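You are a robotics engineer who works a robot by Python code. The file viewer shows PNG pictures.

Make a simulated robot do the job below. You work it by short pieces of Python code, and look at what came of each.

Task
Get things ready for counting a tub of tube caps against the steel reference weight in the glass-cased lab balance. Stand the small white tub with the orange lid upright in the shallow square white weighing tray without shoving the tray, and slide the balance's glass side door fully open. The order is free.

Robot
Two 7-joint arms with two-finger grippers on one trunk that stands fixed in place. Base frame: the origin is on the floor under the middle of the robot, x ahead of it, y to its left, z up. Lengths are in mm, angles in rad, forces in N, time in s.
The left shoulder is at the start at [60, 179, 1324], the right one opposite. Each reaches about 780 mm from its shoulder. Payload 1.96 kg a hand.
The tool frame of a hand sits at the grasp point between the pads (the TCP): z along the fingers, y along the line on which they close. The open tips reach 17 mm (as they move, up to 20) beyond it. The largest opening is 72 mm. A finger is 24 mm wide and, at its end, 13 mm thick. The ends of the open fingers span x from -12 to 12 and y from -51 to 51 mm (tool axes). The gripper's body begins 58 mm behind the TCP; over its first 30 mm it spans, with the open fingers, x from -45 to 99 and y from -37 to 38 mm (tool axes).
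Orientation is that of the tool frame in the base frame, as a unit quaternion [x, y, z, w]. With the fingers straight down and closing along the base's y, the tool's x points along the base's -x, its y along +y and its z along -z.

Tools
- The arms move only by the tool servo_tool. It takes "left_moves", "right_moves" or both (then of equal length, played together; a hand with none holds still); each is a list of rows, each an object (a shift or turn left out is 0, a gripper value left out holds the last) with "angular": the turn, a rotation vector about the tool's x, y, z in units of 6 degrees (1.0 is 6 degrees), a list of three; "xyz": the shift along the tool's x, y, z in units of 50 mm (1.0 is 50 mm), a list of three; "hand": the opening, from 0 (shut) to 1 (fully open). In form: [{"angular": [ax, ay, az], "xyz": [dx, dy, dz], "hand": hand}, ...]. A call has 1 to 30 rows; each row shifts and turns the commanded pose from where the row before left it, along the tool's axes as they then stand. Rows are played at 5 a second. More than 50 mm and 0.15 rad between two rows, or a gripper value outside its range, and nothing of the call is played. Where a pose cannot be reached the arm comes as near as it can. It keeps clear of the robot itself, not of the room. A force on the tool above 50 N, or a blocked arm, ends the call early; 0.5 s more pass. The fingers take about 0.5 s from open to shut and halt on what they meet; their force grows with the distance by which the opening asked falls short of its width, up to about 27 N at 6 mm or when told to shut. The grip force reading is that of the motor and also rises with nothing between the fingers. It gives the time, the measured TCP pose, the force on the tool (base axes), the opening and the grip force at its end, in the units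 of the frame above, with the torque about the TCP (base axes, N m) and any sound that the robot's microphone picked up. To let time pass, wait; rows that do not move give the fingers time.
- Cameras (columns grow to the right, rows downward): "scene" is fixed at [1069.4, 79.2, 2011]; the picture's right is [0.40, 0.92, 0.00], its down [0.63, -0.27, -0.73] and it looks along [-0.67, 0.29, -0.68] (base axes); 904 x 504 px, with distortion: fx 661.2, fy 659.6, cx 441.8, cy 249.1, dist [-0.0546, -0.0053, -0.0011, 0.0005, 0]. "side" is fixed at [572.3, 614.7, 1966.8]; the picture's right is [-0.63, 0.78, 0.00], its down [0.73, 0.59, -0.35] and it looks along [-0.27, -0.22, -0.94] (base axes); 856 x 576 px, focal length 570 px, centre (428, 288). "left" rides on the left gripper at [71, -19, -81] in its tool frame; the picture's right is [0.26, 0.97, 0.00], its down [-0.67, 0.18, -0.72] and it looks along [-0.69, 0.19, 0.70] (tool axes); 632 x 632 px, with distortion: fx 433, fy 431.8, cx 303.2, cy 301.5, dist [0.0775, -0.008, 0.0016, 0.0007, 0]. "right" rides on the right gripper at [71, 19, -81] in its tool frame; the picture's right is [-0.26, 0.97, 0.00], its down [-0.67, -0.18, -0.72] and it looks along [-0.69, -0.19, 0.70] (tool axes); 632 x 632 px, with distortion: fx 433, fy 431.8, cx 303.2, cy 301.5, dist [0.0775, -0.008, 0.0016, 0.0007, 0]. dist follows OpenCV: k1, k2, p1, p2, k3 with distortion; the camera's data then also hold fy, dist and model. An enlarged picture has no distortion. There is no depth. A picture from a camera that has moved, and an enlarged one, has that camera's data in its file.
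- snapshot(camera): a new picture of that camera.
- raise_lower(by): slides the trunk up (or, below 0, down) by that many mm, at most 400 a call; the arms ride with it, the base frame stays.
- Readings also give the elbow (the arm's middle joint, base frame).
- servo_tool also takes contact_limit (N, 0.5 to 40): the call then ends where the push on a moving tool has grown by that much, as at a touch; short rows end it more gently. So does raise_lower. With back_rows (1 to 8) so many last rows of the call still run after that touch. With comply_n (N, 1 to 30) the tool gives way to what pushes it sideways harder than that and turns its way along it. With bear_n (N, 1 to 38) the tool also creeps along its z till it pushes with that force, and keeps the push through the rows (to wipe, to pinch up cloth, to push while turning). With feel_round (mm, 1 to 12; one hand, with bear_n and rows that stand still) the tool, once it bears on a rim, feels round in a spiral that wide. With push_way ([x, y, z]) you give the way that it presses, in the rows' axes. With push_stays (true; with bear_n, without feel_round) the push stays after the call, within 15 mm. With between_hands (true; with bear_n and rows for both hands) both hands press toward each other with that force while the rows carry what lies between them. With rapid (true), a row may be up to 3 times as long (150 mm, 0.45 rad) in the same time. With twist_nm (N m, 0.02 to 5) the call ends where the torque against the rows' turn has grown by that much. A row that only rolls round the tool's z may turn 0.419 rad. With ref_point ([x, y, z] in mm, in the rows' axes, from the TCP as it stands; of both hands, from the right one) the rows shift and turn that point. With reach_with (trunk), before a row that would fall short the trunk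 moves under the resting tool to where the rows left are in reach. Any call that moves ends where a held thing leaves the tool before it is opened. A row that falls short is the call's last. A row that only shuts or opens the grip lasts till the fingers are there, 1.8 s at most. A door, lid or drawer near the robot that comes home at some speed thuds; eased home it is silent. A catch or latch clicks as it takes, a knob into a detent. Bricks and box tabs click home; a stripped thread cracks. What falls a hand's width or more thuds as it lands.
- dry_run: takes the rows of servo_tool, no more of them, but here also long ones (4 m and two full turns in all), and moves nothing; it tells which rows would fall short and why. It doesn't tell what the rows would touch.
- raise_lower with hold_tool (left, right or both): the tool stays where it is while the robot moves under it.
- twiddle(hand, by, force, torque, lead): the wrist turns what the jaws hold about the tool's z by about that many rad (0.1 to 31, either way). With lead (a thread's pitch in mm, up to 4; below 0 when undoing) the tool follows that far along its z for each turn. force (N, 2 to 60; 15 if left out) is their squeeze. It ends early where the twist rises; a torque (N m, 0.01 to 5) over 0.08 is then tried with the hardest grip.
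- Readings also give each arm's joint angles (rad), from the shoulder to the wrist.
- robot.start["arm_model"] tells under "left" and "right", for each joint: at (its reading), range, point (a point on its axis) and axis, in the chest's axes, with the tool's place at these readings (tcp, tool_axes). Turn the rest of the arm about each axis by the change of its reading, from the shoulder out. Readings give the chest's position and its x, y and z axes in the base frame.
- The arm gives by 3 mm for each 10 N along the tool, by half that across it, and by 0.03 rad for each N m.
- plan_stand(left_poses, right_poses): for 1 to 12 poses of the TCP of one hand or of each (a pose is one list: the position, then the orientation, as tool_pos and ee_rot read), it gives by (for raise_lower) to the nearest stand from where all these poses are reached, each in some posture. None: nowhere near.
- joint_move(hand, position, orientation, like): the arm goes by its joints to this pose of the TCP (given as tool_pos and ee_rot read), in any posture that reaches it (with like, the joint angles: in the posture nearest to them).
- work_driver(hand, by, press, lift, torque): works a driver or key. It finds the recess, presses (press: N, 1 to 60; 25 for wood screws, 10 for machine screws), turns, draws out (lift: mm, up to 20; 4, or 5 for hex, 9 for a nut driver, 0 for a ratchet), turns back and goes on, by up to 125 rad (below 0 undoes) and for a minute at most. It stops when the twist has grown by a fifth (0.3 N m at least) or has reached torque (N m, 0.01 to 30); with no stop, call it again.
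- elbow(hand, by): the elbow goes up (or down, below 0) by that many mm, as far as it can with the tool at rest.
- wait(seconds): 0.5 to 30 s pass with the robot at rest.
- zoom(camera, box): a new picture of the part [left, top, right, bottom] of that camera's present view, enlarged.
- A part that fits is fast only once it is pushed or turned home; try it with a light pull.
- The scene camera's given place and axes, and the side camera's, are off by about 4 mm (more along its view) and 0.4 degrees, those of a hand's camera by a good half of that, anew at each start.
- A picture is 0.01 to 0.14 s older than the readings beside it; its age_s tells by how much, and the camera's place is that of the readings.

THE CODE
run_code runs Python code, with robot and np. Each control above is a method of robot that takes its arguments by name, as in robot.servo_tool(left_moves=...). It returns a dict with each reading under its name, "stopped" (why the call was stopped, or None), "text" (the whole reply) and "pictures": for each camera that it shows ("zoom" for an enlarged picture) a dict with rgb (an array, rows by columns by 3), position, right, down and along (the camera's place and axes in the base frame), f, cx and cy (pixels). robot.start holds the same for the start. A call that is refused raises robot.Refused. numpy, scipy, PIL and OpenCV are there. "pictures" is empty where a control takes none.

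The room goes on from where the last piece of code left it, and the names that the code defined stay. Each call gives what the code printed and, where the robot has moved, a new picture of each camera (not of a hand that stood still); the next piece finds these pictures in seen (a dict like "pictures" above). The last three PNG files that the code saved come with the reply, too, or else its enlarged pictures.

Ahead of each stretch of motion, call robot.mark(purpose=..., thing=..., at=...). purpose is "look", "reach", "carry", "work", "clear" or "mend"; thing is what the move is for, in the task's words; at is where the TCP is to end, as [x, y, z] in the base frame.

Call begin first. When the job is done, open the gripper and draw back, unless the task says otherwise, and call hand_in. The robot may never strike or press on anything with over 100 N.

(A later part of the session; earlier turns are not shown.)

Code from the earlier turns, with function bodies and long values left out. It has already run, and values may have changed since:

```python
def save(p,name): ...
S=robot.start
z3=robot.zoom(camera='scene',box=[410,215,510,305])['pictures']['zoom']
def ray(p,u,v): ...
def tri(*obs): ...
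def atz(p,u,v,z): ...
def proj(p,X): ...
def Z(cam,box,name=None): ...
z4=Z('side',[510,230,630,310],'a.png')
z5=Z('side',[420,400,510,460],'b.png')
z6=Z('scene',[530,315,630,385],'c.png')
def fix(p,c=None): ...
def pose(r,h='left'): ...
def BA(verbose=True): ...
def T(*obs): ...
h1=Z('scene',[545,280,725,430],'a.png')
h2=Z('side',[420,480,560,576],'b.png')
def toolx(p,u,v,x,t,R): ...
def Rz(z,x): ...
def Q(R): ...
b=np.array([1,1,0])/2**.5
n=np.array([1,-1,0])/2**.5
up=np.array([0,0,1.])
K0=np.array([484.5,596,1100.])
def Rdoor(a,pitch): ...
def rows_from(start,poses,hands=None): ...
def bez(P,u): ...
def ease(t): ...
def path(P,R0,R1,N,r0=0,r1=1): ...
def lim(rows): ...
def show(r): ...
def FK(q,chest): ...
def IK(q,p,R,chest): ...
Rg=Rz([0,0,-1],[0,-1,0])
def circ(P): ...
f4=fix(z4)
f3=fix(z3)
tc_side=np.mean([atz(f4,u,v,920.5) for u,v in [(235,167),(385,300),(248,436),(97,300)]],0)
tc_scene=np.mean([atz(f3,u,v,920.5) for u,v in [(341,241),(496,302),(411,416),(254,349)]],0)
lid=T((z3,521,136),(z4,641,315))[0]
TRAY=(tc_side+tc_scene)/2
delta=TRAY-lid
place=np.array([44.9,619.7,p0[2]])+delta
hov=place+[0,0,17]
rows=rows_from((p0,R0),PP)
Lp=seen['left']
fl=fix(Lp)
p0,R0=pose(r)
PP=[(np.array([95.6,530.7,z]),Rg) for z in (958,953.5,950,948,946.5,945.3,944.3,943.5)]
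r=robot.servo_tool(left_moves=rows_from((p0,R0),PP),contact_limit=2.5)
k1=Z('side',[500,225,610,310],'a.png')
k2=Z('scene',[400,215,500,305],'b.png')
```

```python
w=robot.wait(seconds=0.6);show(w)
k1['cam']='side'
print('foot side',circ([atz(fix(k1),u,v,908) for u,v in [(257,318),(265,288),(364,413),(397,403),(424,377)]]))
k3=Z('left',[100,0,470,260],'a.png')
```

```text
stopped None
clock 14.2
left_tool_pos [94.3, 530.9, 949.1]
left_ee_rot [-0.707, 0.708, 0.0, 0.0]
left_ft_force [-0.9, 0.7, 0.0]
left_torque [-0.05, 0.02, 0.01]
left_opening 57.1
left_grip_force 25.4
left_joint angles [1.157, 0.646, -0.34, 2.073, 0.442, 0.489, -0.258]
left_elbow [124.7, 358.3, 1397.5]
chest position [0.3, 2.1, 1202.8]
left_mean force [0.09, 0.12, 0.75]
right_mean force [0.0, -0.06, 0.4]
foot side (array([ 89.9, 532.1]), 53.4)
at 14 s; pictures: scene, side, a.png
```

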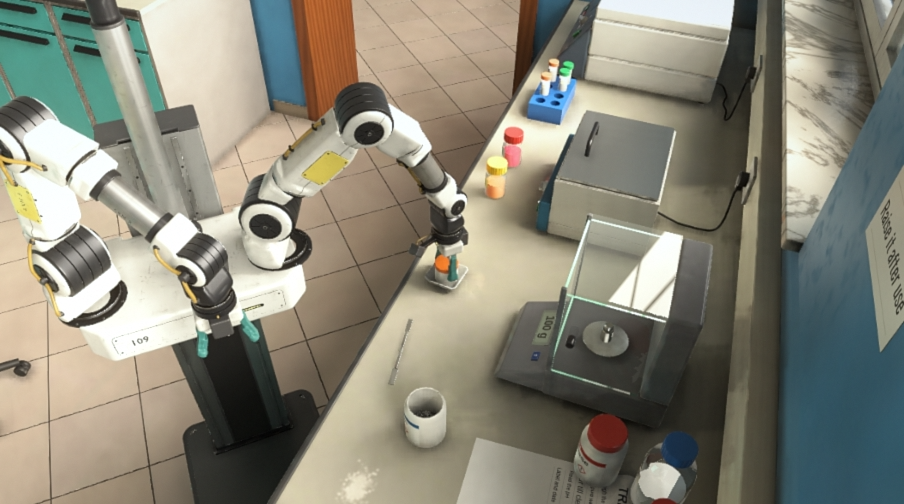

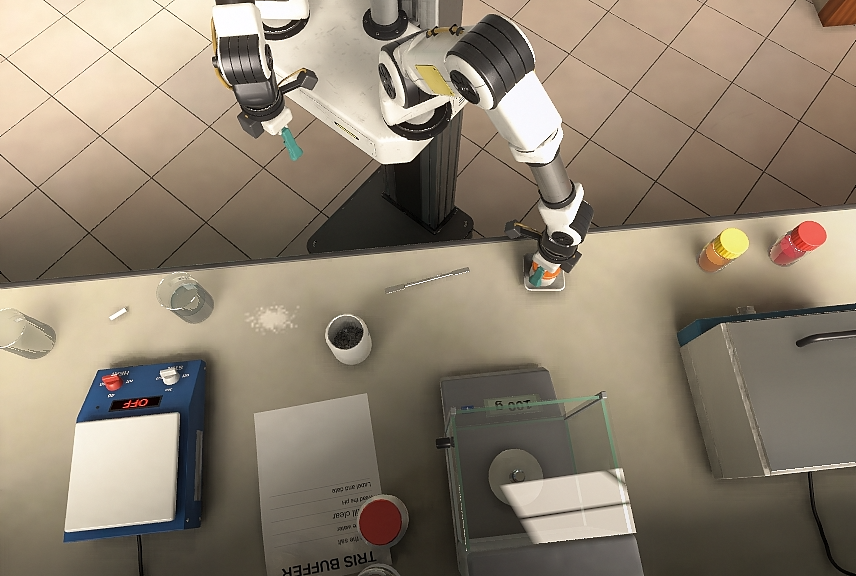

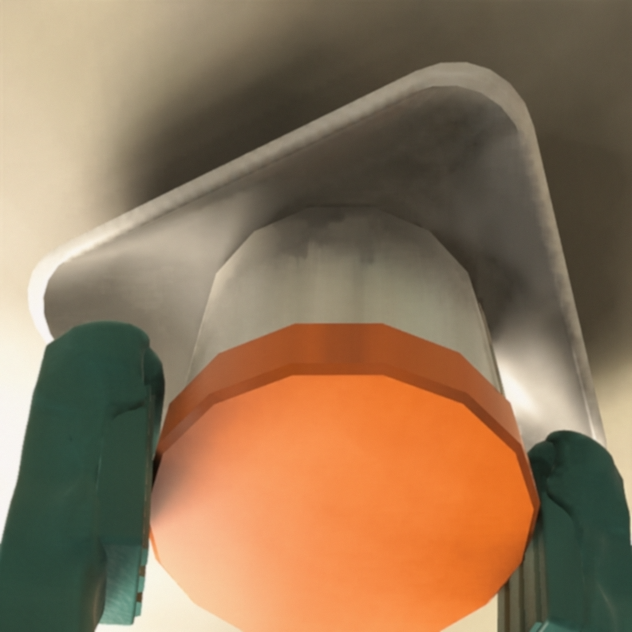

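```python
r=w
for p_ in (h1,): p_['cam']='scene'
h2['cam']='side'
print('knob end',T((z6,373,216),(z5,152,420)),'base',T((z6,392,168),(z5,292,406)))
ch=np.array(r['chest position']);q0=np.array(r['left_joint angles'])
p0,R0=pose(r)
print('FK err',FK(q0,ch)[0]-p0)
lift=p0+[0,0,50]
q1,e=IK(q0,lift,Rg,ch);print(q1.round(2),e)
Rd=Rdoor(35,8)
def door(bb,nn,zz=3): return K0+bb*b+nn*n+zz*up
def bn(p): d=np.array(p)-K0; return np.array([d@b,d@n,d[2]]).round(1)
pd=door(-85,40)
q2,e=IK(np.array([.3,.6,-.15,1.8,1.0,-1.1,1.0]),pd,Rd,ch);print(q2.round(2),e)
JP=[]
for u in np.linspace(0,1,13):
    q=q1+(q2-q1)*u;p,R=FK(q,ch);JP.append((p,R));print(p.round(),bn(p),R[:,2].round(2),q.round(2))
test=[(lift,Rg)]+JP[1:]+[(door(-55,27),Rd)]
print(robot.dry_run(left_moves=rows_from((p0,R0),test))['text'])
print(robot.dry_run(left_moves=rows_from((p0,R0),test+[(door(-55,27),Rdoor(55,0)),(door(-55,27),Rdoor(75,-10))]))['text'])
print(robot.dry_run(left_moves=rows_from((p0,R0),test+[(door(x,25),Rd) for x in (-30,0,30,60,90,110,120,130)]))['text'])
```

```text
knob end (array([ 499.9,  580.1, 1102.7]), [0.6, 0.6]) base (array([ 484.2,  595.9, 1095.9]), [0.1, 0.1])
FK err [ 0.75030495 -0.48591944  1.1954551 ]
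[ 1.09  0.5  -0.42  2.09  0.35  0.61 -0.18] 0.019397827502012844
[ 0.31  0.72 -0.08  1.9   1.17 -1.14  1.12] 0.010263087941876184
[ 94. 531. 999.] [-321.9 -229.9 -100.9] [ 0.  0. -1.] [ 1.09  0.5  -0.42  2.09  0.35  0.61 -0.18]
[131. 556. 996.] [-278.  -221.6 -103.6] [ 0.02  0.14 -0.99] [ 1.02  0.52 -0.39  2.08  0.42  0.47 -0.07]
[170. 577. 997.] [-236.2 -209.1 -102.8] [ 0.05  0.27 -0.96] [ 0.96  0.54 -0.37  2.06  0.49  0.32  0.03]
[ 209.  592. 1001.] [-197.6 -192.7  -98.7] [ 0.09  0.4  -0.91] [ 0.89  0.56 -0.34  2.05  0.56  0.17  0.14]
[ 247.  603. 1008.] [-163.1 -172.9  -91.9] [ 0.12  0.51 -0.85] [ 0.83  0.58 -0.31  2.03  0.62  0.03  0.25]
[ 284.  608. 1017.] [-133.4 -150.2  -82.9] [ 0.16  0.61 -0.78] [ 0.76  0.59 -0.28  2.01  0.69 -0.12  0.36]
[ 319.  608. 1028.] [-108.9 -125.3  -72.1] [ 0.19  0.7  -0.69] [ 0.7   0.61 -0.25  2.    0.76 -0.26  0.47]
[ 351.  602. 1040.] [-90.2 -98.8 -60.1] [ 0.21  0.77 -0.6 ] [ 0.63  0.63 -0.22  1.98  0.83 -0.41  0.58]
[ 379.  592. 1053.] [-77.4 -71.2 -47.3] [ 0.22  0.83 -0.51] [ 0.57  0.65 -0.2   1.97  0.9  -0.56  0.68]
[ 404.  577. 1066.] [-70.6 -43.1 -34.3] [ 0.22  0.88 -0.41] [ 0.5   0.67 -0.17  1.95  0.97 -0.7   0.79]
[ 425.  557. 1079.] [-69.7 -15.  -21.5] [ 0.22  0.92 -0.32] [ 0.44  0.68 -0.14  1.94  1.03 -0.85  0.9 ]
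[ 441.  534. 1091.] [-74.6  12.8  -8.9] [ 0.2   0.95 -0.23] [ 0.37  0.7  -0.11  1.92  1.1  -0.99  1.01]
[ 453.  508. 1103.] [-85.  40.   3.] [ 0.17  0.98 -0.14] [ 0.31  0.72 -0.08  1.9   1.17 -1.14  1.12]
every row is in reach
every row is in reach
left hand would fall short: row 22 (row 22: the arm is stretched; short by 5.0 mm and 0.0 rad; the last pose is in reach with the trunk moved by -50.0 mm; with reach_with the robot looks for a place from which the rows are in reach)
at 14 s; pictures: scene, side
```

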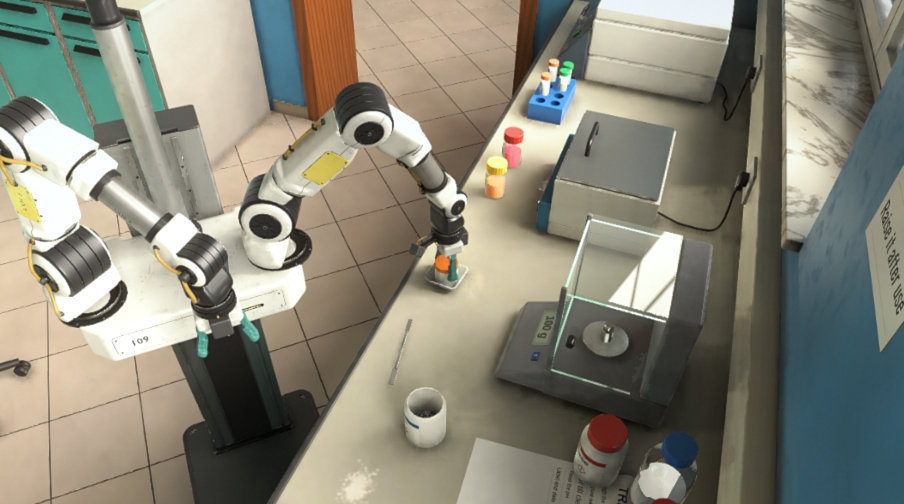

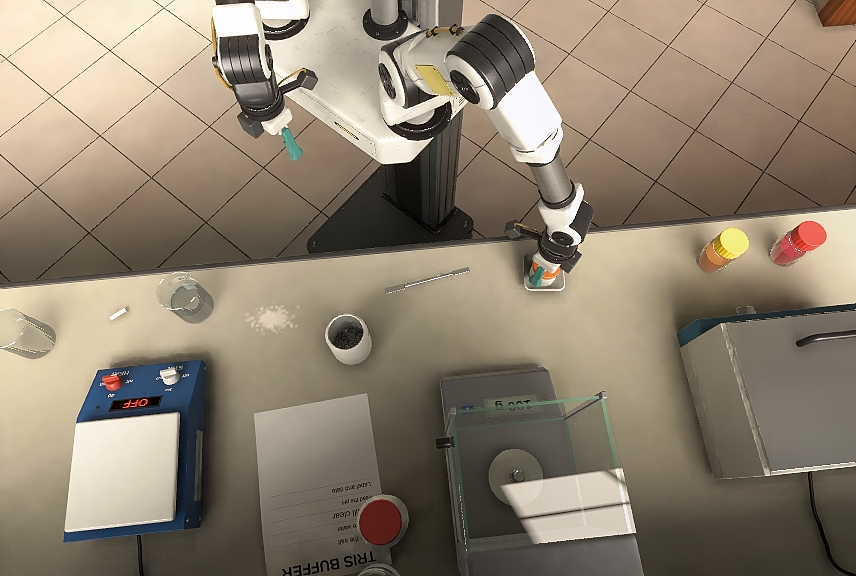

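```python
p0,R0=pose(r)
lift=p0+[0,0,46]
robot.mark(purpose='clear',thing='small white tub with the orange lid',at=list(lift))
PP=path([p0,lift],R0,R0,5)
r=robot.servo_tool(left_moves=[{'hand':0.97}]+rows_from((p0,R0),PP));show(r)
k1=Z('side',[500,225,610,310],'a.png');k2=Z('scene',[400,215,500,305],'b.png')
ch=np.array(r['chest position']);p0,R0=pose(r)
q1,e=IK(np.array(r['left_joint angles']),p0,R0,ch)
pd=door(-62,35)
q2,e=IK(np.array([.3,.7,-.1,1.8,1.1,-1.1,1.05]),pd,Rd,ch)
def qpath(u):
    bump=4*u*(1-u)
    return q1+(q2-q1)*u+bump*np.array([0,-.13-.14*u,0,.26*u,0,0,0])
us=np.linspace(0,1,200);fk=[FK(qpath(u),ch) for u in us]
N=24
def trap(t,a=.25):
    v=1/(1-a)
    return v*t*t/(2*a) if t<a else (1-v*(1-t)**2/(2*a) if t>1-a else v*(t-a/2))
PP=[FK(qpath(trap(i/N)),ch) for i in range(1,N+1)];PP[-1]=(pd,Rd)
hands=[None]*5+list(np.linspace(.9,0,10))+[0]*(N-15)
rows=rows_from((p0,R0),PP,hands);print(lim(rows))
for p,R in PP: print(p.round(),bn(p),'tip',bn(p+R@[0,0,20]),'cam',(p+R@[99,0,-60]).round())
print(robot.dry_run(left_moves=rows_from((p0,R0),PP+[(pd,Rdoor(55,0)),(pd,Rdoor(75,-10))]))['text'])
```

```text
stopped None
clock 16.2
left_tool_pos [94.9, 530.3, 996.2]
left_ee_rot [-0.707, 0.708, 0.0, 0.0]
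left_ft_force [0.0, 0.0, -0.6]
left_torque [0.02, 0.03, -0.01]
left_opening 70.1
left_grip_force 0.0
left_joint angles [1.087, 0.508, -0.424, 2.101, 0.361, 0.599, -0.195]
left_elbow [119.8, 322.3, 1423.9]
chest position [1.2, 2.8, 1202.5]
left joints allow a turn about the tool's z of [3.665, -3.665]
(np.float64(29.391185659575402), np.float64(0.11908109255264829))
[ 97. 532. 997.] [-319.  -229.  -103.2] tip [-318.8 -229.1 -123.2] cam [  97.  433. 1056.]
[104. 538. 999.] [-310.1 -228.5 -101.5] tip [-309.5 -229.  -121.4] cam [ 105.  437. 1055.]
[ 115.  548. 1002.] [-295.8 -227.3  -98.3] tip [-294.3 -228.3 -118.2] cam [ 117.  444. 1053.]
[ 130.  559. 1007.] [-276.5 -224.6  -93.3] tip [-273.9 -226.3 -113.1] cam [ 135.  452. 1051.]
[ 150.  572. 1014.] [-253.3 -219.6  -86.4] tip [-249.2 -222.  -105.8] cam [ 158.  462. 1049.]
[ 174.  585. 1023.] [-227.4 -211.3  -77.4] tip [-221.6 -214.6  -96.2] cam [ 186.  473. 1049.]
[ 200.  595. 1033.] [-202.1 -200.3  -67.1] tip [-194.6 -204.4  -85.2] cam [ 217.  482. 1050.]
[ 224.  601. 1043.] [-180.  -187.7  -56.8] tip [-171.  -192.5  -74.1] cam [ 247.  488. 1053.]
[ 248.  605. 1053.] [-160.9 -174.   -46.8] tip [-150.6 -179.4  -63.1] cam [ 277.  493. 1057.]
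[ 270.  607. 1063.] [-144.4 -159.4  -37.3] tip [-133.  -165.4  -52.6] cam [ 305.  496. 1061.]
[ 290.  606. 1072.] [-130.4 -144.4  -28.4] tip [-117.9 -150.9  -42.6] cam [ 332.  498. 1066.]
[ 310.  603. 1080.] [-118.5 -129.   -20.3] tip [-105.1 -136.1  -33.4] cam [ 358.  499. 1072.]
[ 328.  600. 1087.] [-108.2 -113.4  -13.1] tip [ -94.1 -120.9  -25.1] cam [ 382.  498. 1078.]
[ 345.  595. 1093.] [-99.4 -97.4  -6.7] tip [ -84.7 -105.5  -17.6] cam [ 406.  496. 1084.]
[ 362.  588. 1099.] [-91.7 -81.1  -1.2] tip [-76.5 -89.7 -11. ] cam [ 428.  494. 1090.]
[ 379.  581. 1103.] [-84.9 -64.2   3.2] tip [-69.3 -73.3  -5.4] cam [ 450.  490. 1096.]
[ 396.  573. 1106.] [-78.8 -46.6   6.4] tip [-62.9 -56.2  -1. ] cam [ 471.  486. 1101.]
[ 413.  564. 1108.] [-73.3 -28.1   8.3] tip [-57.2 -38.1   2. ] cam [ 492.  480. 1105.]
[ 429.  554. 1109.] [-69.  -10.    8.7] tip [-52.8 -20.5   3.5] cam [ 511.  473. 1109.]
[ 442.  545. 1108.] [-65.9   5.5   7.8] tip [-49.6  -5.3   3.4] cam [ 526.  466. 1110.]
[ 452.  538. 1106.] [-63.9  18.1   6.2] tip [-47.7   7.1   2.6] cam [ 538.  460. 1111.]
[ 460.  532. 1105.] [-62.8  27.4   4.6] tip [-46.5  16.2   1.5] cam [ 546.  456. 1111.]
[ 464.  529. 1103.] [-62.2  33.1   3.4] tip [-45.9  21.8   0.6] cam [ 551.  453. 1111.]
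[ 465.  527. 1103.] [-62.  35.   3.] tip [-45.8  23.6   0.2] cam [ 553.  452. 1111.]
every row is in reach
at 16 s; pictures: scene, left, side, a.png, b.png
```

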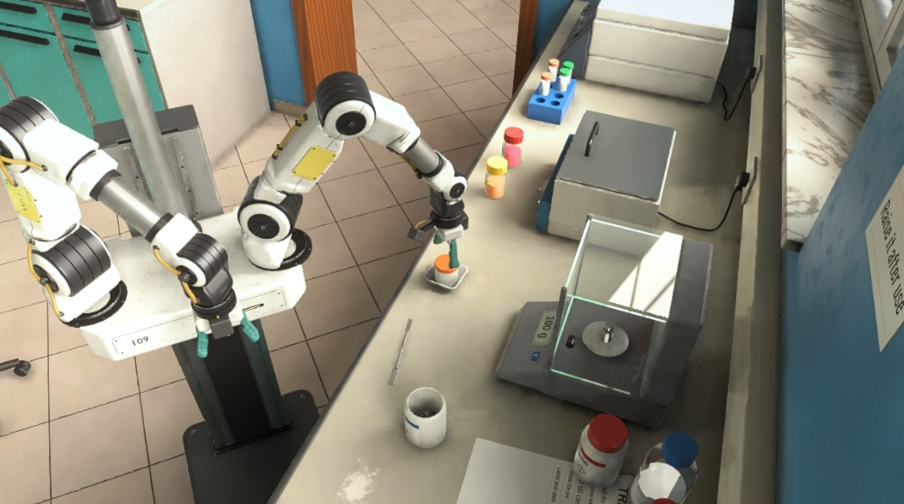

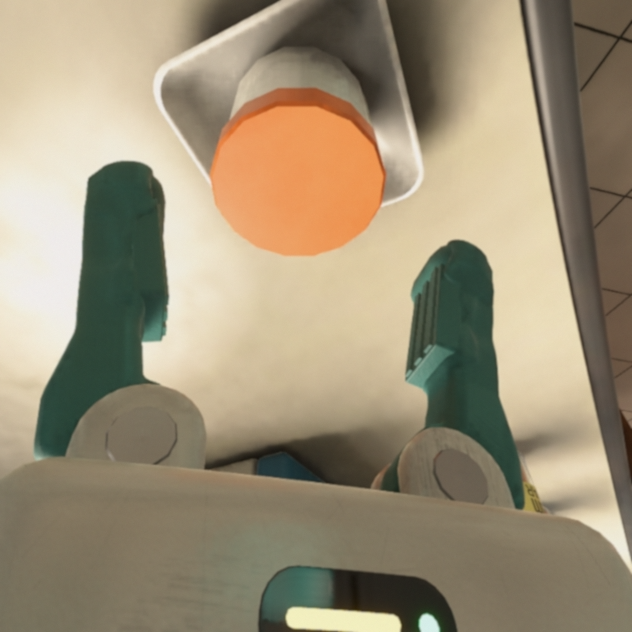

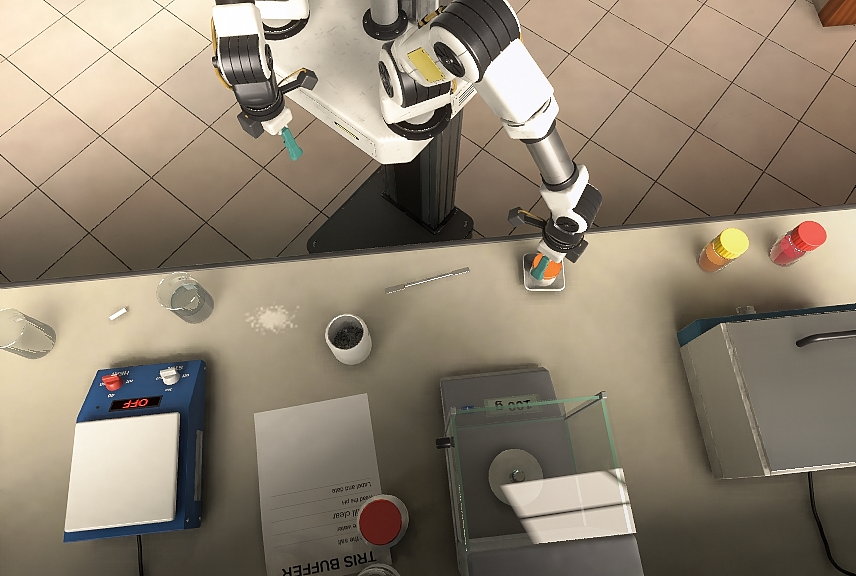

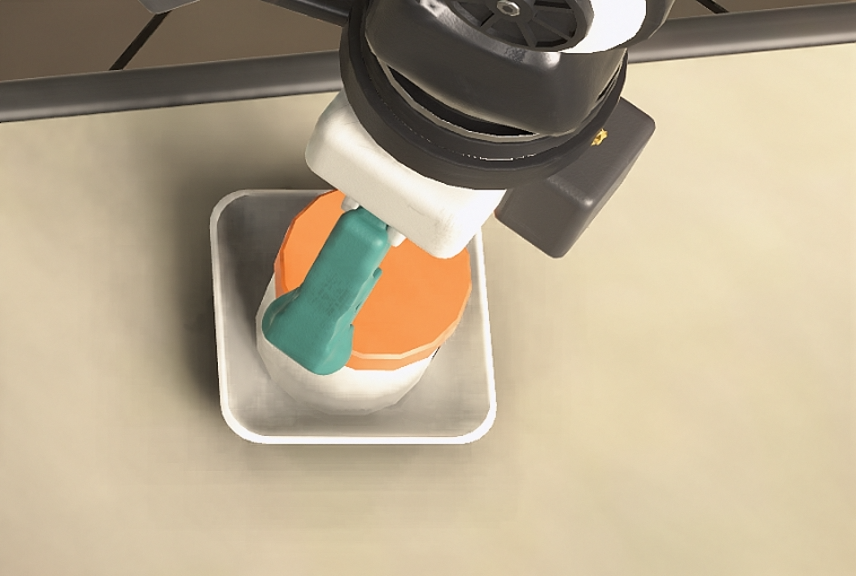

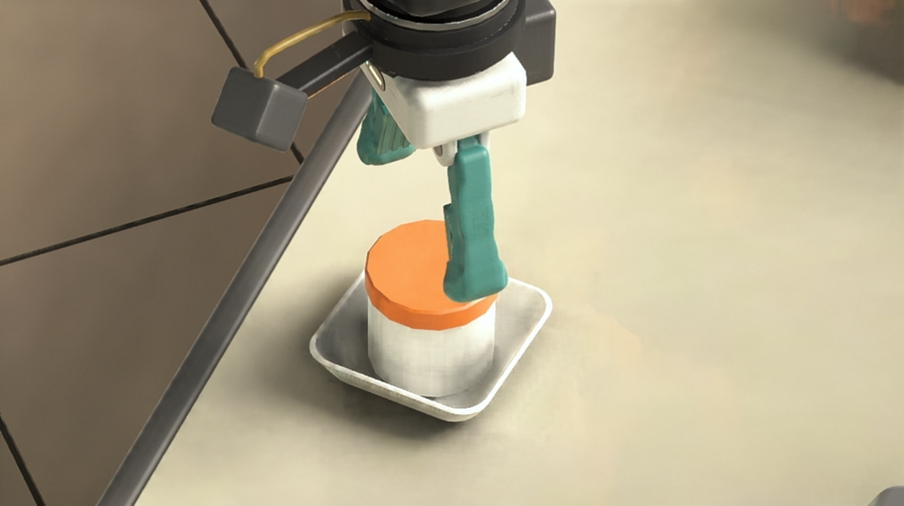

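```python
N=27
pd=door(-56,32)
PP=[]
for i in range(1,N+1):
    u=trap(min(i/23,1));p,R=FK(qpath(u),ch)
    g=ease(float(np.clip((u-.4)/.55,0,1)))
    fwd=ease(float(np.clip((i-19)/(N-19),0,1)))
    p=p-36*b*g+fwd*(42*b-3*n)
    PP.append((p,R if i<23 else Rd))
PP[-1]=(pd,Rd)
hands=[None]*5+list(np.linspace(.9,0,10))+[0]*(N-15)
rows=rows_from((p0,R0),PP,hands);print(lim(rows))
HP=[[x,y,20] for x in(-12,12) for y in(-13,13)]+[[x,y,z] for x in(-45,99) for y in(-38,38) for z in (-58,-90)]
def clear_case(p,R):
    out=1e9
    for v in HP:
        c=bn(p+R@v);db=max(-38-c[0],0);dn=max(c[1]-2,-208-c[1],0);out=min(out,np.hypot(db,dn))
    return round(float(out),1)
cl=[clear_case(*x) for x in PP];print(cl)
d=robot.dry_run(left_moves=rows_from((p0,R0),PP+[(pd,Rdoor(55,0)),(pd,Rdoor(75,-10))]))['text'];print(d)
if 'short' not in d and min(cl[:23])>25 and min(cl)>8:
    robot.mark(purpose='reach',thing="knob of the balance's glass side door",at=list(pd))
    r=robot.servo_tool(left_moves=rows);show(r)
    k1=Z('side',[385,355,505,465],'a.png');k2=Z('scene',[490,290,620,390],'b.png')
```

```text
(np.float64(30.62794566306887), np.float64(0.12340221654237339))
[224.1, 216.1, 203.4, 186.7, 167.3, 147.0, 129.9, 110.9, 91.9, 76.2, 64.7, 56.2, 49.8, 45.9, 43.6, 42.1, 41.0, 39.7, 38.2, 37.3, 36.7, 35.3, 29.7, 22.3, 16.0, 12.0, 10.6]
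every row is in reach
stopped None
clock 22.5
left_tool_pos [467.1, 533.2, 1101.8]
left_ee_rot [0.75, -0.069, 0.057, -0.655]
left_ft_force [-0.1, 0.1, 0.0]
left_torque [0.02, 0.0, -0.04]
left_opening 0.0
left_grip_force 24.4
left_joint angles [0.503, 0.768, 0.089, 1.806, 1.077, -1.18, 1.037]
left_elbow [244.9, 275.4, 1372.7]
chest position [2.4, 1.3, 1202.8]
left joints allow a turn about the tool's z of [4.189, -2.094]
at 23 s; pictures: scene, left, side, a.png, b.png
```

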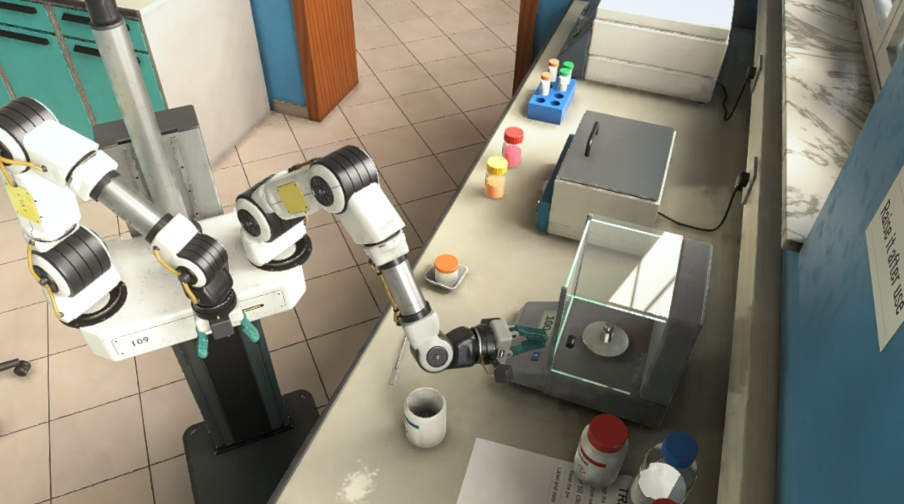

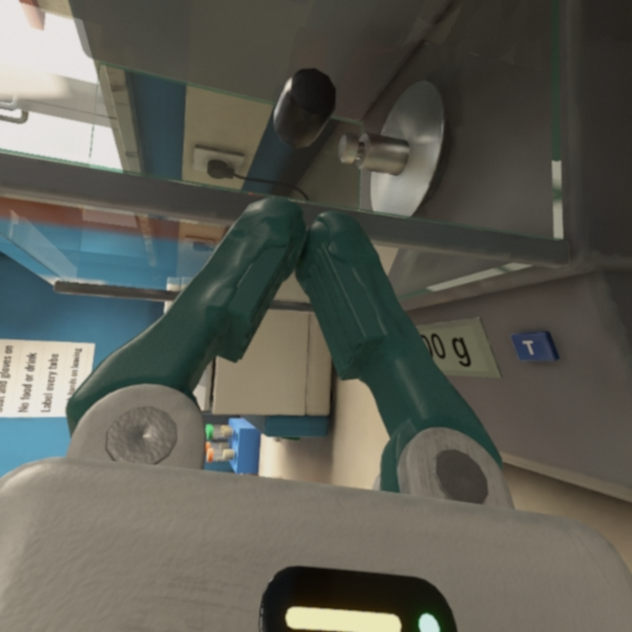

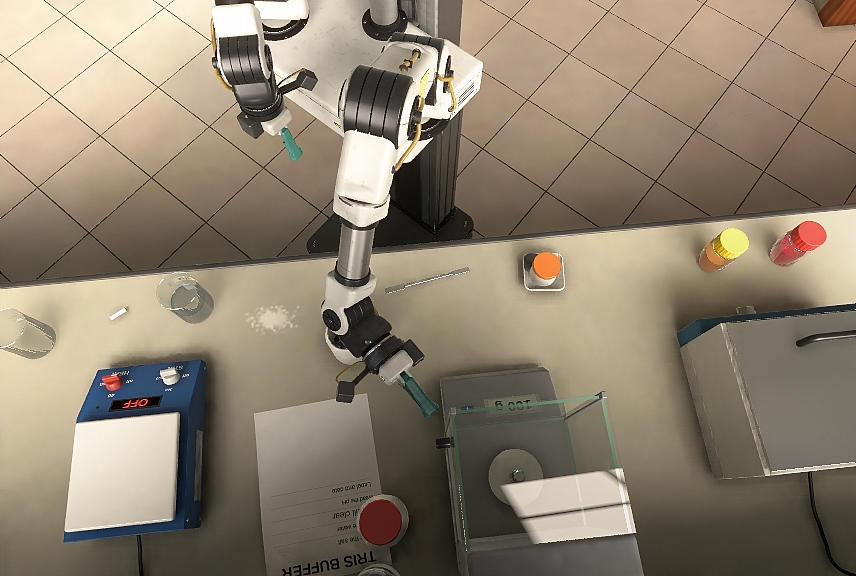

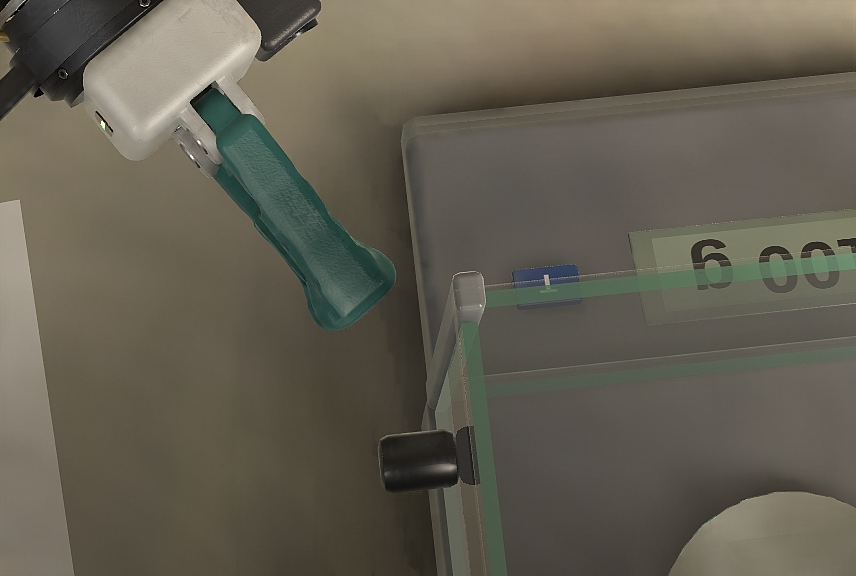

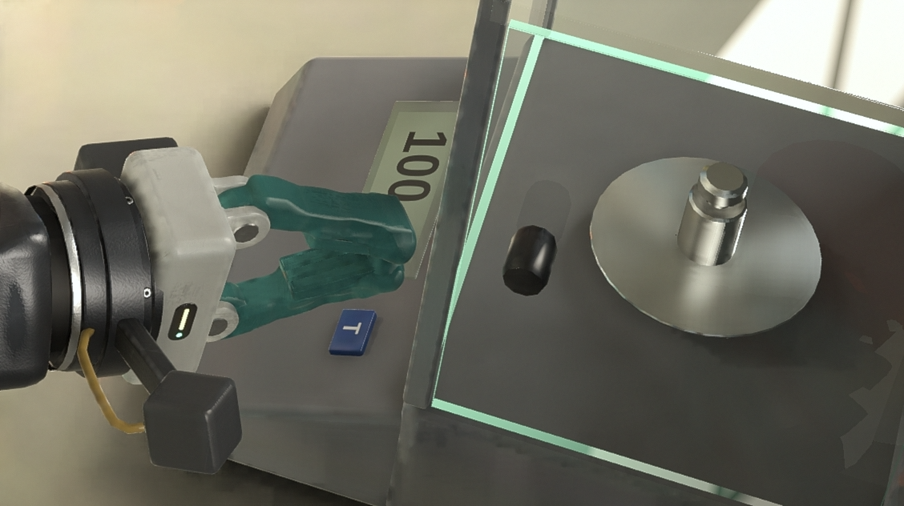

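```python
Lp=seen['left'];Lp['cam']='left';k1['cam']='side';k2['cam']='scene';Ld0=Lp
k3=Z('left',[240,40,380,240],'a.png');k3['cam']='left'
t,R=pose(r);print('tcp',bn(t))
ke=T((z6,373,216),(z5,152,420),(Lp,314,91));print('knob end',bn(ke[0]),ke[1])
ke=T((z5,152,420),(Lp,314,91));print('knob end',bn(ke[0]),ke[1])
kb=T((z5,292,406),(Lp,294,128));print('knob base',bn(kb[0]),kb[1])
fk1=fix(k1)
for nm,uv,z in [('near corner',(396,274),1105),('far corner lead',(337,331),1105),('far side',(306,300),1105),('edge1',(352,325),1105),('edge2',(388,291),1105),('knob end front',(381,438),1100),('knob base front',(455,430),1100),('box corner',(320,10),1125),('box c2',(268,61),1125)]:
    X=atz(fk1,*uv,z);print(nm,bn(X),(R.T@(X-t)).round(1))
print('post face',[bn(atz(fk1,u,v,z)) for u,v,z in [(453,295,1210),(427,400,988)]])
print('top glass edge',[bn(atz(fix(p),u,v,1205)) for p,u,v in [(z5,295,170),(z5,337,570),(h2,240,5),(h2,288,430)]])
print('bottom glass edge',[bn(atz(fix(p),u,v,988)) for p,u,v in [(z5,250,322),(z5,276,570),(h2,197,5),(h2,237,350)]])
print('bottom hand cam',bn(T((z6,246,394),(z5,262,318),(Lp,559,238))[0]),bn(atz(fix(Lp),557,162,988)),bn(atz(fix(Lp),559,238,988)),bn(atz(fix(Lp),553,5,988)))
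print('red',bn([638.5,583.6,1030]),'blue',bn([731,643.6,1082]))
```

```text
tcp [-56.7  32.1   1.8]
knob end [-0.1 21.6 -0.9] [2.2, 0.5, 1.8]
knob end [ 0.3 22.3 -2.1] [0.5, 0.5]
knob base [ 0.6  0.4 -2. ] [0.7, 0.7]
near corner [-52.  12.   5.] [-13.9  -5.2  14.7]
far corner lead [-37.8  30.5   5. ] [ 9.5 -5.4 15.9]
far side [-47.4  38.5   5. ] [10.5 -3.8  3.6]
edge1 [-39.   26.2   5. ] [ 5.2 -5.6 17.3]
edge2 [-47.5  14.8   5. ] [-9.  -5.5 16.8]
knob end front [-7.5 21.2  0. ] [19.1 -4.6 46.5]
knob base front [-7.5 -0.   0. ] [ 1.7 -6.2 58.4]
box corner [-126.5   26.4   25. ] [-44.6 -15.5 -56.7]
box c2 [-113.1   42.7   25. ] [-23.5 -15.8 -55.1]
post face [array([-29.8,   2.6, 110. ]), array([ -28.6,    1.8, -112. ])]
top glass edge [array([-22.2,   1.7, 105. ]), array([ 31.4,   2.3, 105. ]), array([ 57.5,   1.3, 105. ]), array([140. ,   1.7, 105. ])]
bottom glass edge [array([ -24.7,   -0.2, -112. ]), array([ 1.75e+01,  1.00e-01, -1.12e+02]), array([ 5.10e+01, -1.00e-01, -1.12e+02]), array([ 137.6,   -0.3, -112. ])]
bottom hand cam [ -24.6   -2.4 -114.7] [   6.6    3.3 -112. ] [ -25.3    3.1 -112. ] [  76.6    2.5 -112. ]
red [100.1 117.7 -70. ] blue [208.  140.6 -18. ]
at 23 s; pictures: a.png
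```

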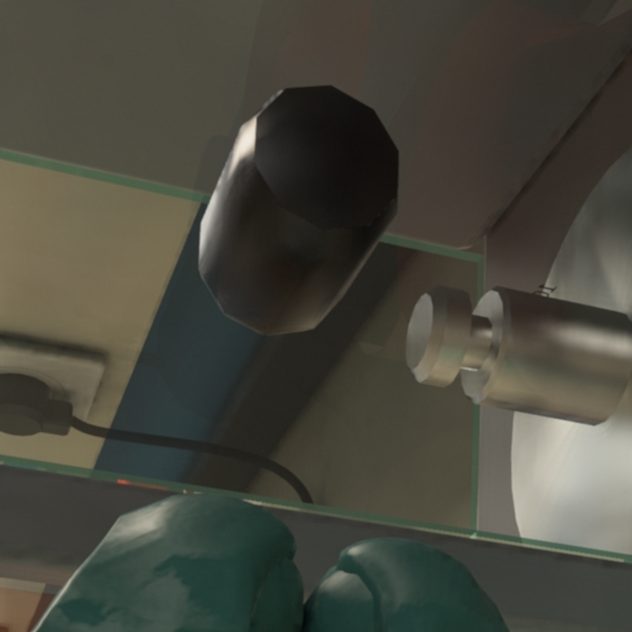

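```python
Rp=Rdoor(30,8)
p0,R0=pose(r)
PP=path([p0,door(-38,29,1),door(-30,25.3,1),door(-22,25.3,1)],R0,Rp,8)[:5]
last=bn(PP[-1][0])[0]
PP+=[(door(x,25.3,1),Rp) for x in np.linspace(last+4.5,70,22)]
print([bn(p).tolist() for p,_ in PP[:9]])
rows=rows_from((p0,R0),PP);print(lim(rows))
d=robot.dry_run(left_moves=rows_from((p0,R0),PP+[(door(x,25.3,1),Rp) for x in (110,125,135)]))['text'];print(d)
robot.mark(purpose='work',thing="balance's glass side door",at=list(door(110,25.3,1)))
r=robot.servo_tool(left_moves=rows,contact_limit=8);show(r);print(bn(pose(r)[0]))
k1=Z('side',[385,420,545,560],'a.png');k2=Z('scene',[530,280,720,430],'b.png')
```

```text
[[-55.2, 31.8, 1.7], [-51.3, 31.1, 1.6], [-45.7, 30.0, 1.4], [-39.4, 28.5, 1.2], [-33.1, 27.0, 1.1], [-28.6, 25.3, 1.0], [-23.9, 25.3, 1.0], [-19.2, 25.3, 1.0], [-14.5, 25.3, 1.0]]
(np.float64(6.5048922355575485), np.float64(0.026206558038885375))
every row is in reach
stopped None
clock 28.6
left_tool_pos [549.9, 628.8, 1102.2]
left_ee_rot [0.75, -0.097, 0.085, -0.649]
left_ft_force [1.0, -0.5, -0.9]
left_torque [-0.02, -0.02, 0.0]
left_opening 0.0
left_grip_force 24.4
left_joint angles [0.583, 1.068, 0.059, 1.197, 1.068, -0.902, 0.791]
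left_elbow [272.3, 315.3, 1302.9]
chest position [2.7, 1.7, 1202.8]
left joints allow a turn about the tool's z of [3.84, -3.316]
[69.4 23.1  2.2]
at 29 s; pictures: scene, left, side, a.png, b.png
```

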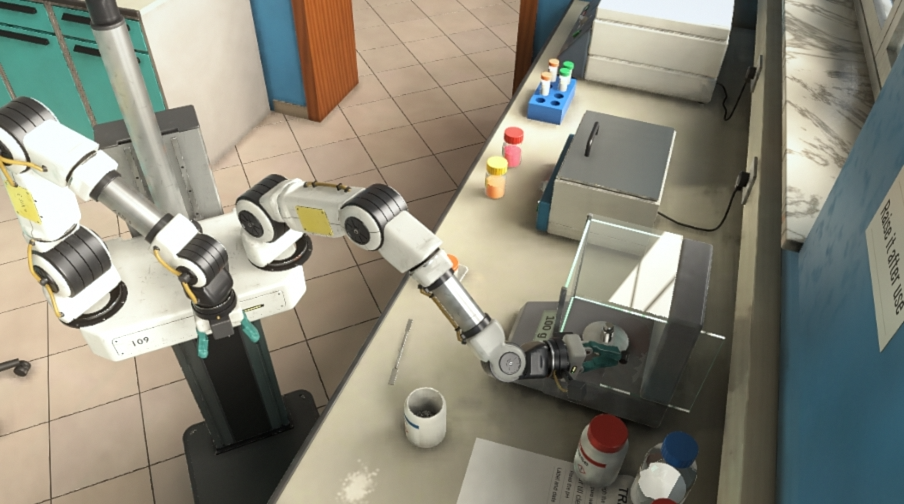

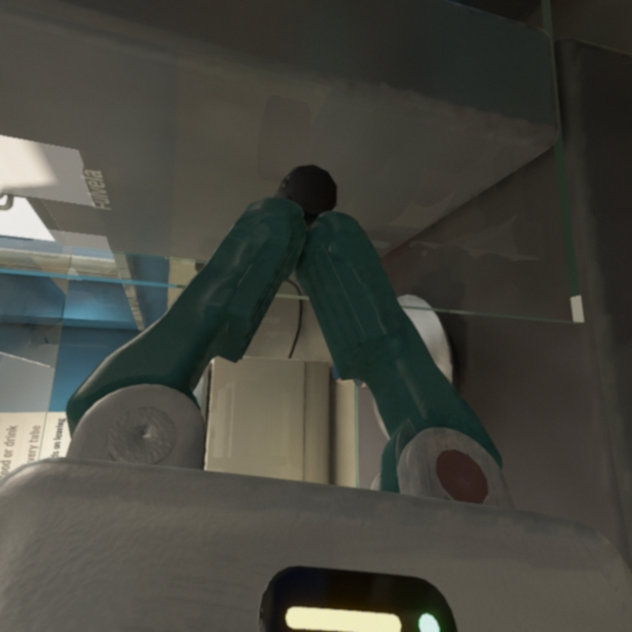

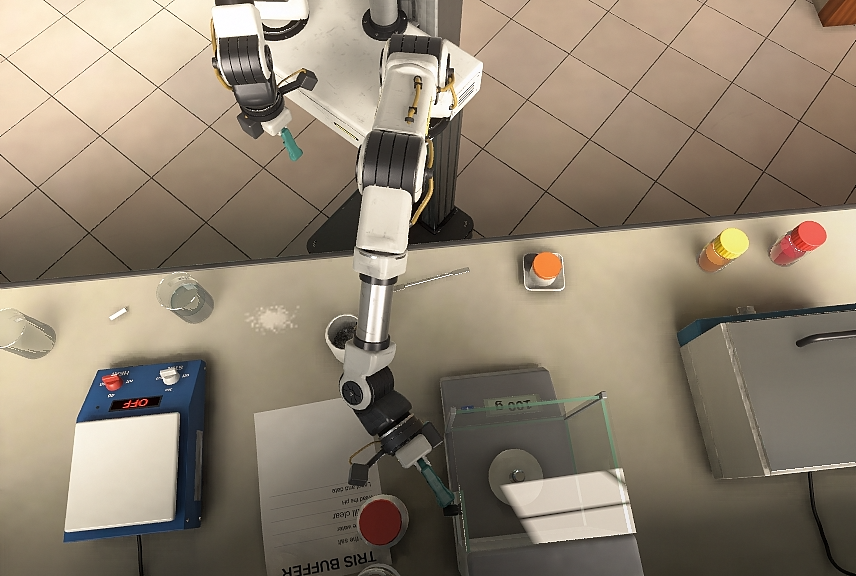

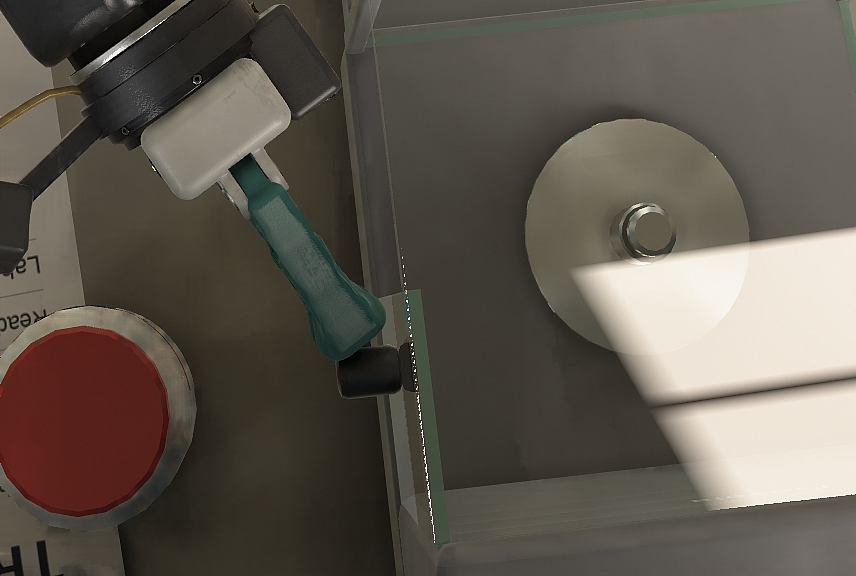

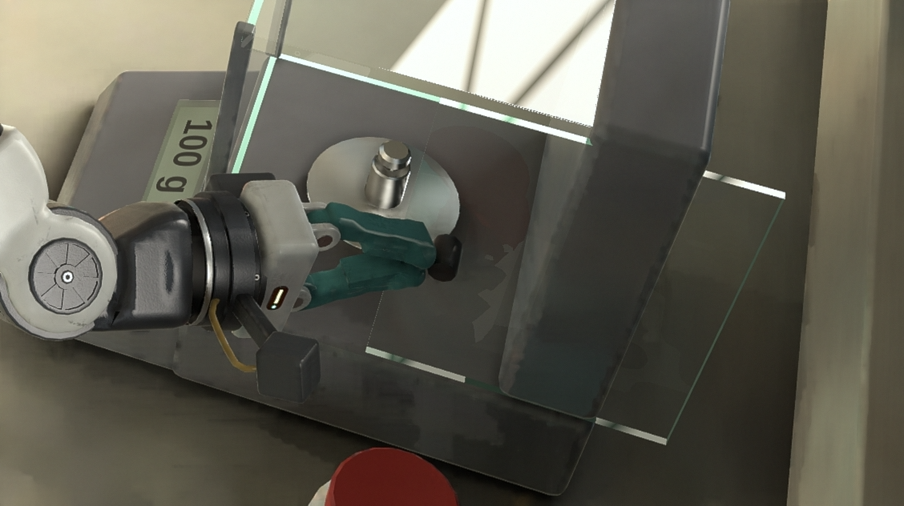

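```python
p0,R0=pose(r)
PP=[(p0+b*x+n*min(x/20,1)*0.7,R0) for x in np.arange(1,28)*2.3]
r=robot.servo_tool(left_moves=rows_from((p0,R0),PP),contact_limit=6);show(r);print(bn(pose(r)[0]))
print([l for l in r['text'].split('\n') if 'sound' in l or 'heard' in l])
k1=Z('side',[385,430,545,570],'a.png');k2=Z('scene',[530,280,720,430],'b.png')
```

```text
stopped stopped in row 10 (left hand): the force on the tool changed by as much as was asked; the commanded pose now lies on the row's line, as far along as the tool got
clock 31.0
left_tool_pos [562.2, 638.0, 1100.7]
left_ee_rot [0.75, -0.098, 0.084, -0.648]
left_ft_force [-1.6, -1.9, -1.4]
left_torque [-0.01, 0.04, 0.05]
left_opening 0.0
left_grip_force 23.9
left_joint angles [0.588, 1.131, 0.068, 1.075, 1.101, -0.874, 0.721]
left_elbow [277.4, 318.0, 1286.6]
chest position [2.5, 1.4, 1202.8]
left joints allow a turn about the tool's z of [3.84, -2.443]
stopped in row 10 (left hand) the force on the tool changed by as much as was asked; the commanded pose now lies on the row's line, as far along as the tool got
[84.6 25.2  0.7]
[]
at 31 s; pictures: scene, left, side, a.png, b.png
```

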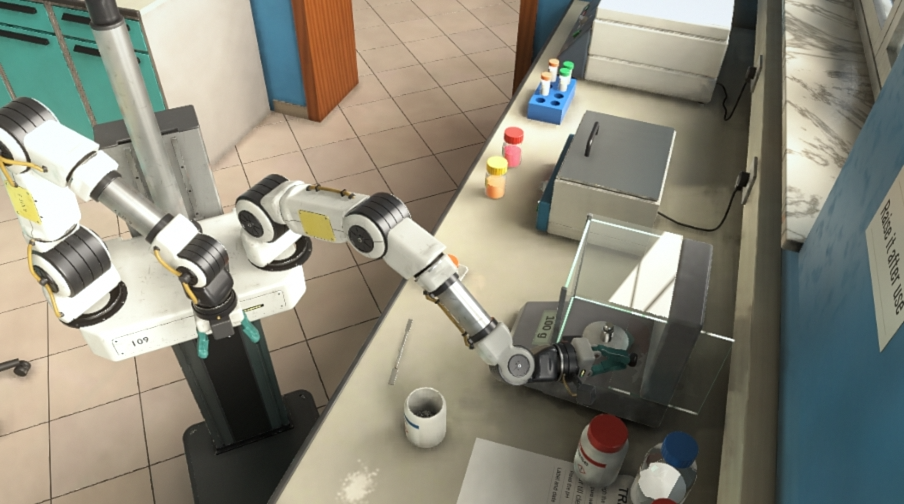

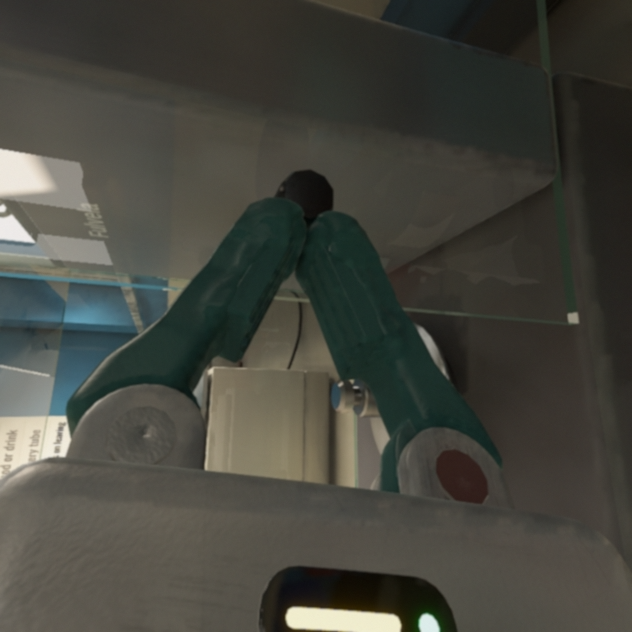

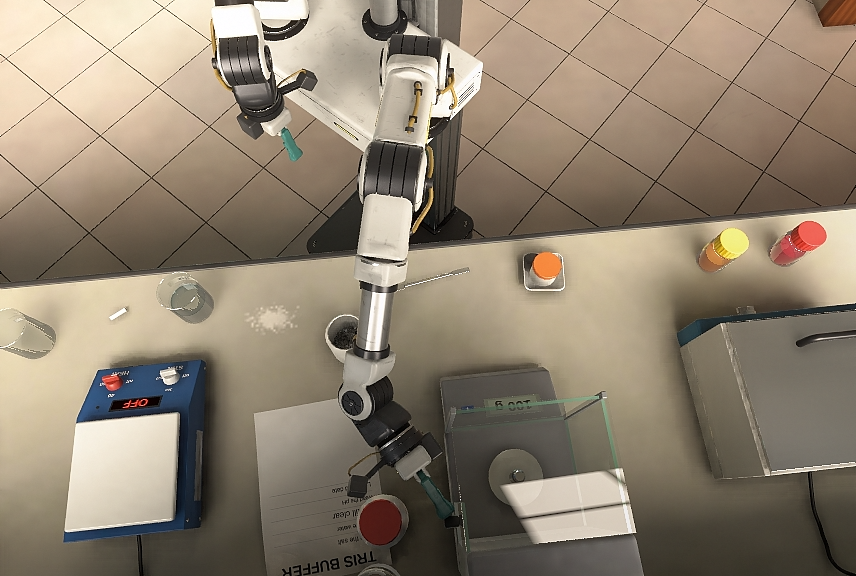

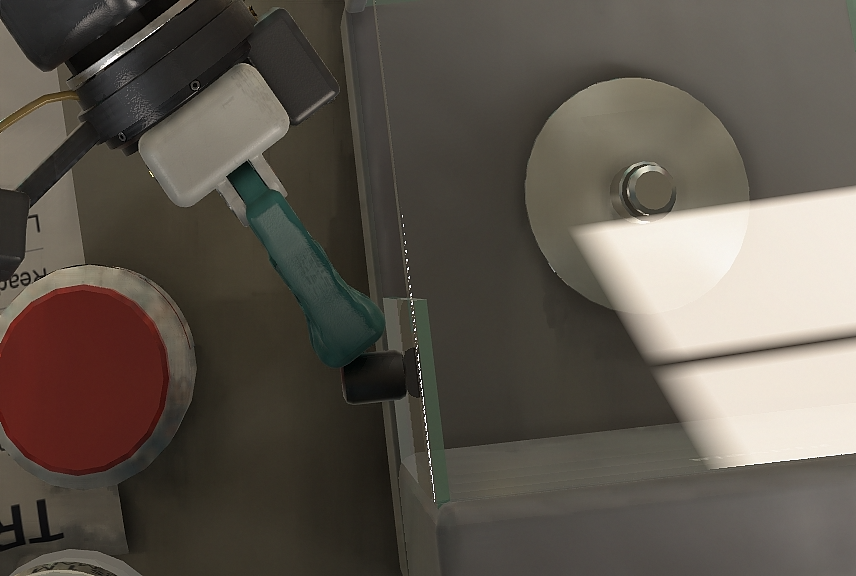

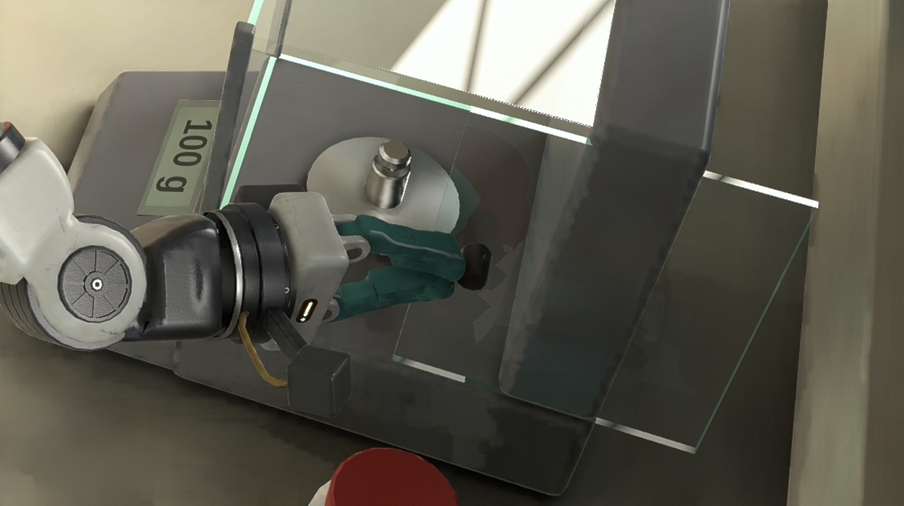

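```python
k1['cam']='side';k2['cam']='scene'
print('knob now',bn(atz(fix(k1),343,380,1099)),'start',bn(atz(fix(z5),150,420,1099)))
print('door front bottom',bn(atz(fix(k2),394,357,986)),'start',bn(atz(fix(h1),169,299,986)))
print('door rear bottom',bn(atz(fix(k2),696,451,986)),'rear top',bn(atz(fix(k2),818,205,1202)))
print('plug',[ (bn(x[0]),x[1]) for x in [T((Ld0,221,168),(S['pictures']['scene'],743,180))]])
sc=fix(S['pictures']['scene'])
print('duct edge at bench level',[bn(atz(sc,u,v,902)) for u,v in [(735,330),(725,480),(747,150)]])
k4=Z('scene',[660,290,800,430],'a.png')
k5=Z('left',[300,0,632,340],'b.png')
```

```text
knob now [108.1  22.   -1. ] start [-0.1 22.3 -1. ]
door front bottom [  84.3   -4.9 -114. ] start [ -25.   -4. -114.]
door rear bottom [ 247.2   -4.2 -114. ] rear top [245.4   2.3 102. ]
plug [(array([ 271.8, -632.7,  -26.8]), [4.1, 4.1])]
duct edge at bench level [array([ 319.4, -317.8, -198. ]), array([ 325.3,   57.3, -198. ]), array([  314.7, -1056.4,  -198. ])]
at 31 s; pictures: a.png, b.png
```

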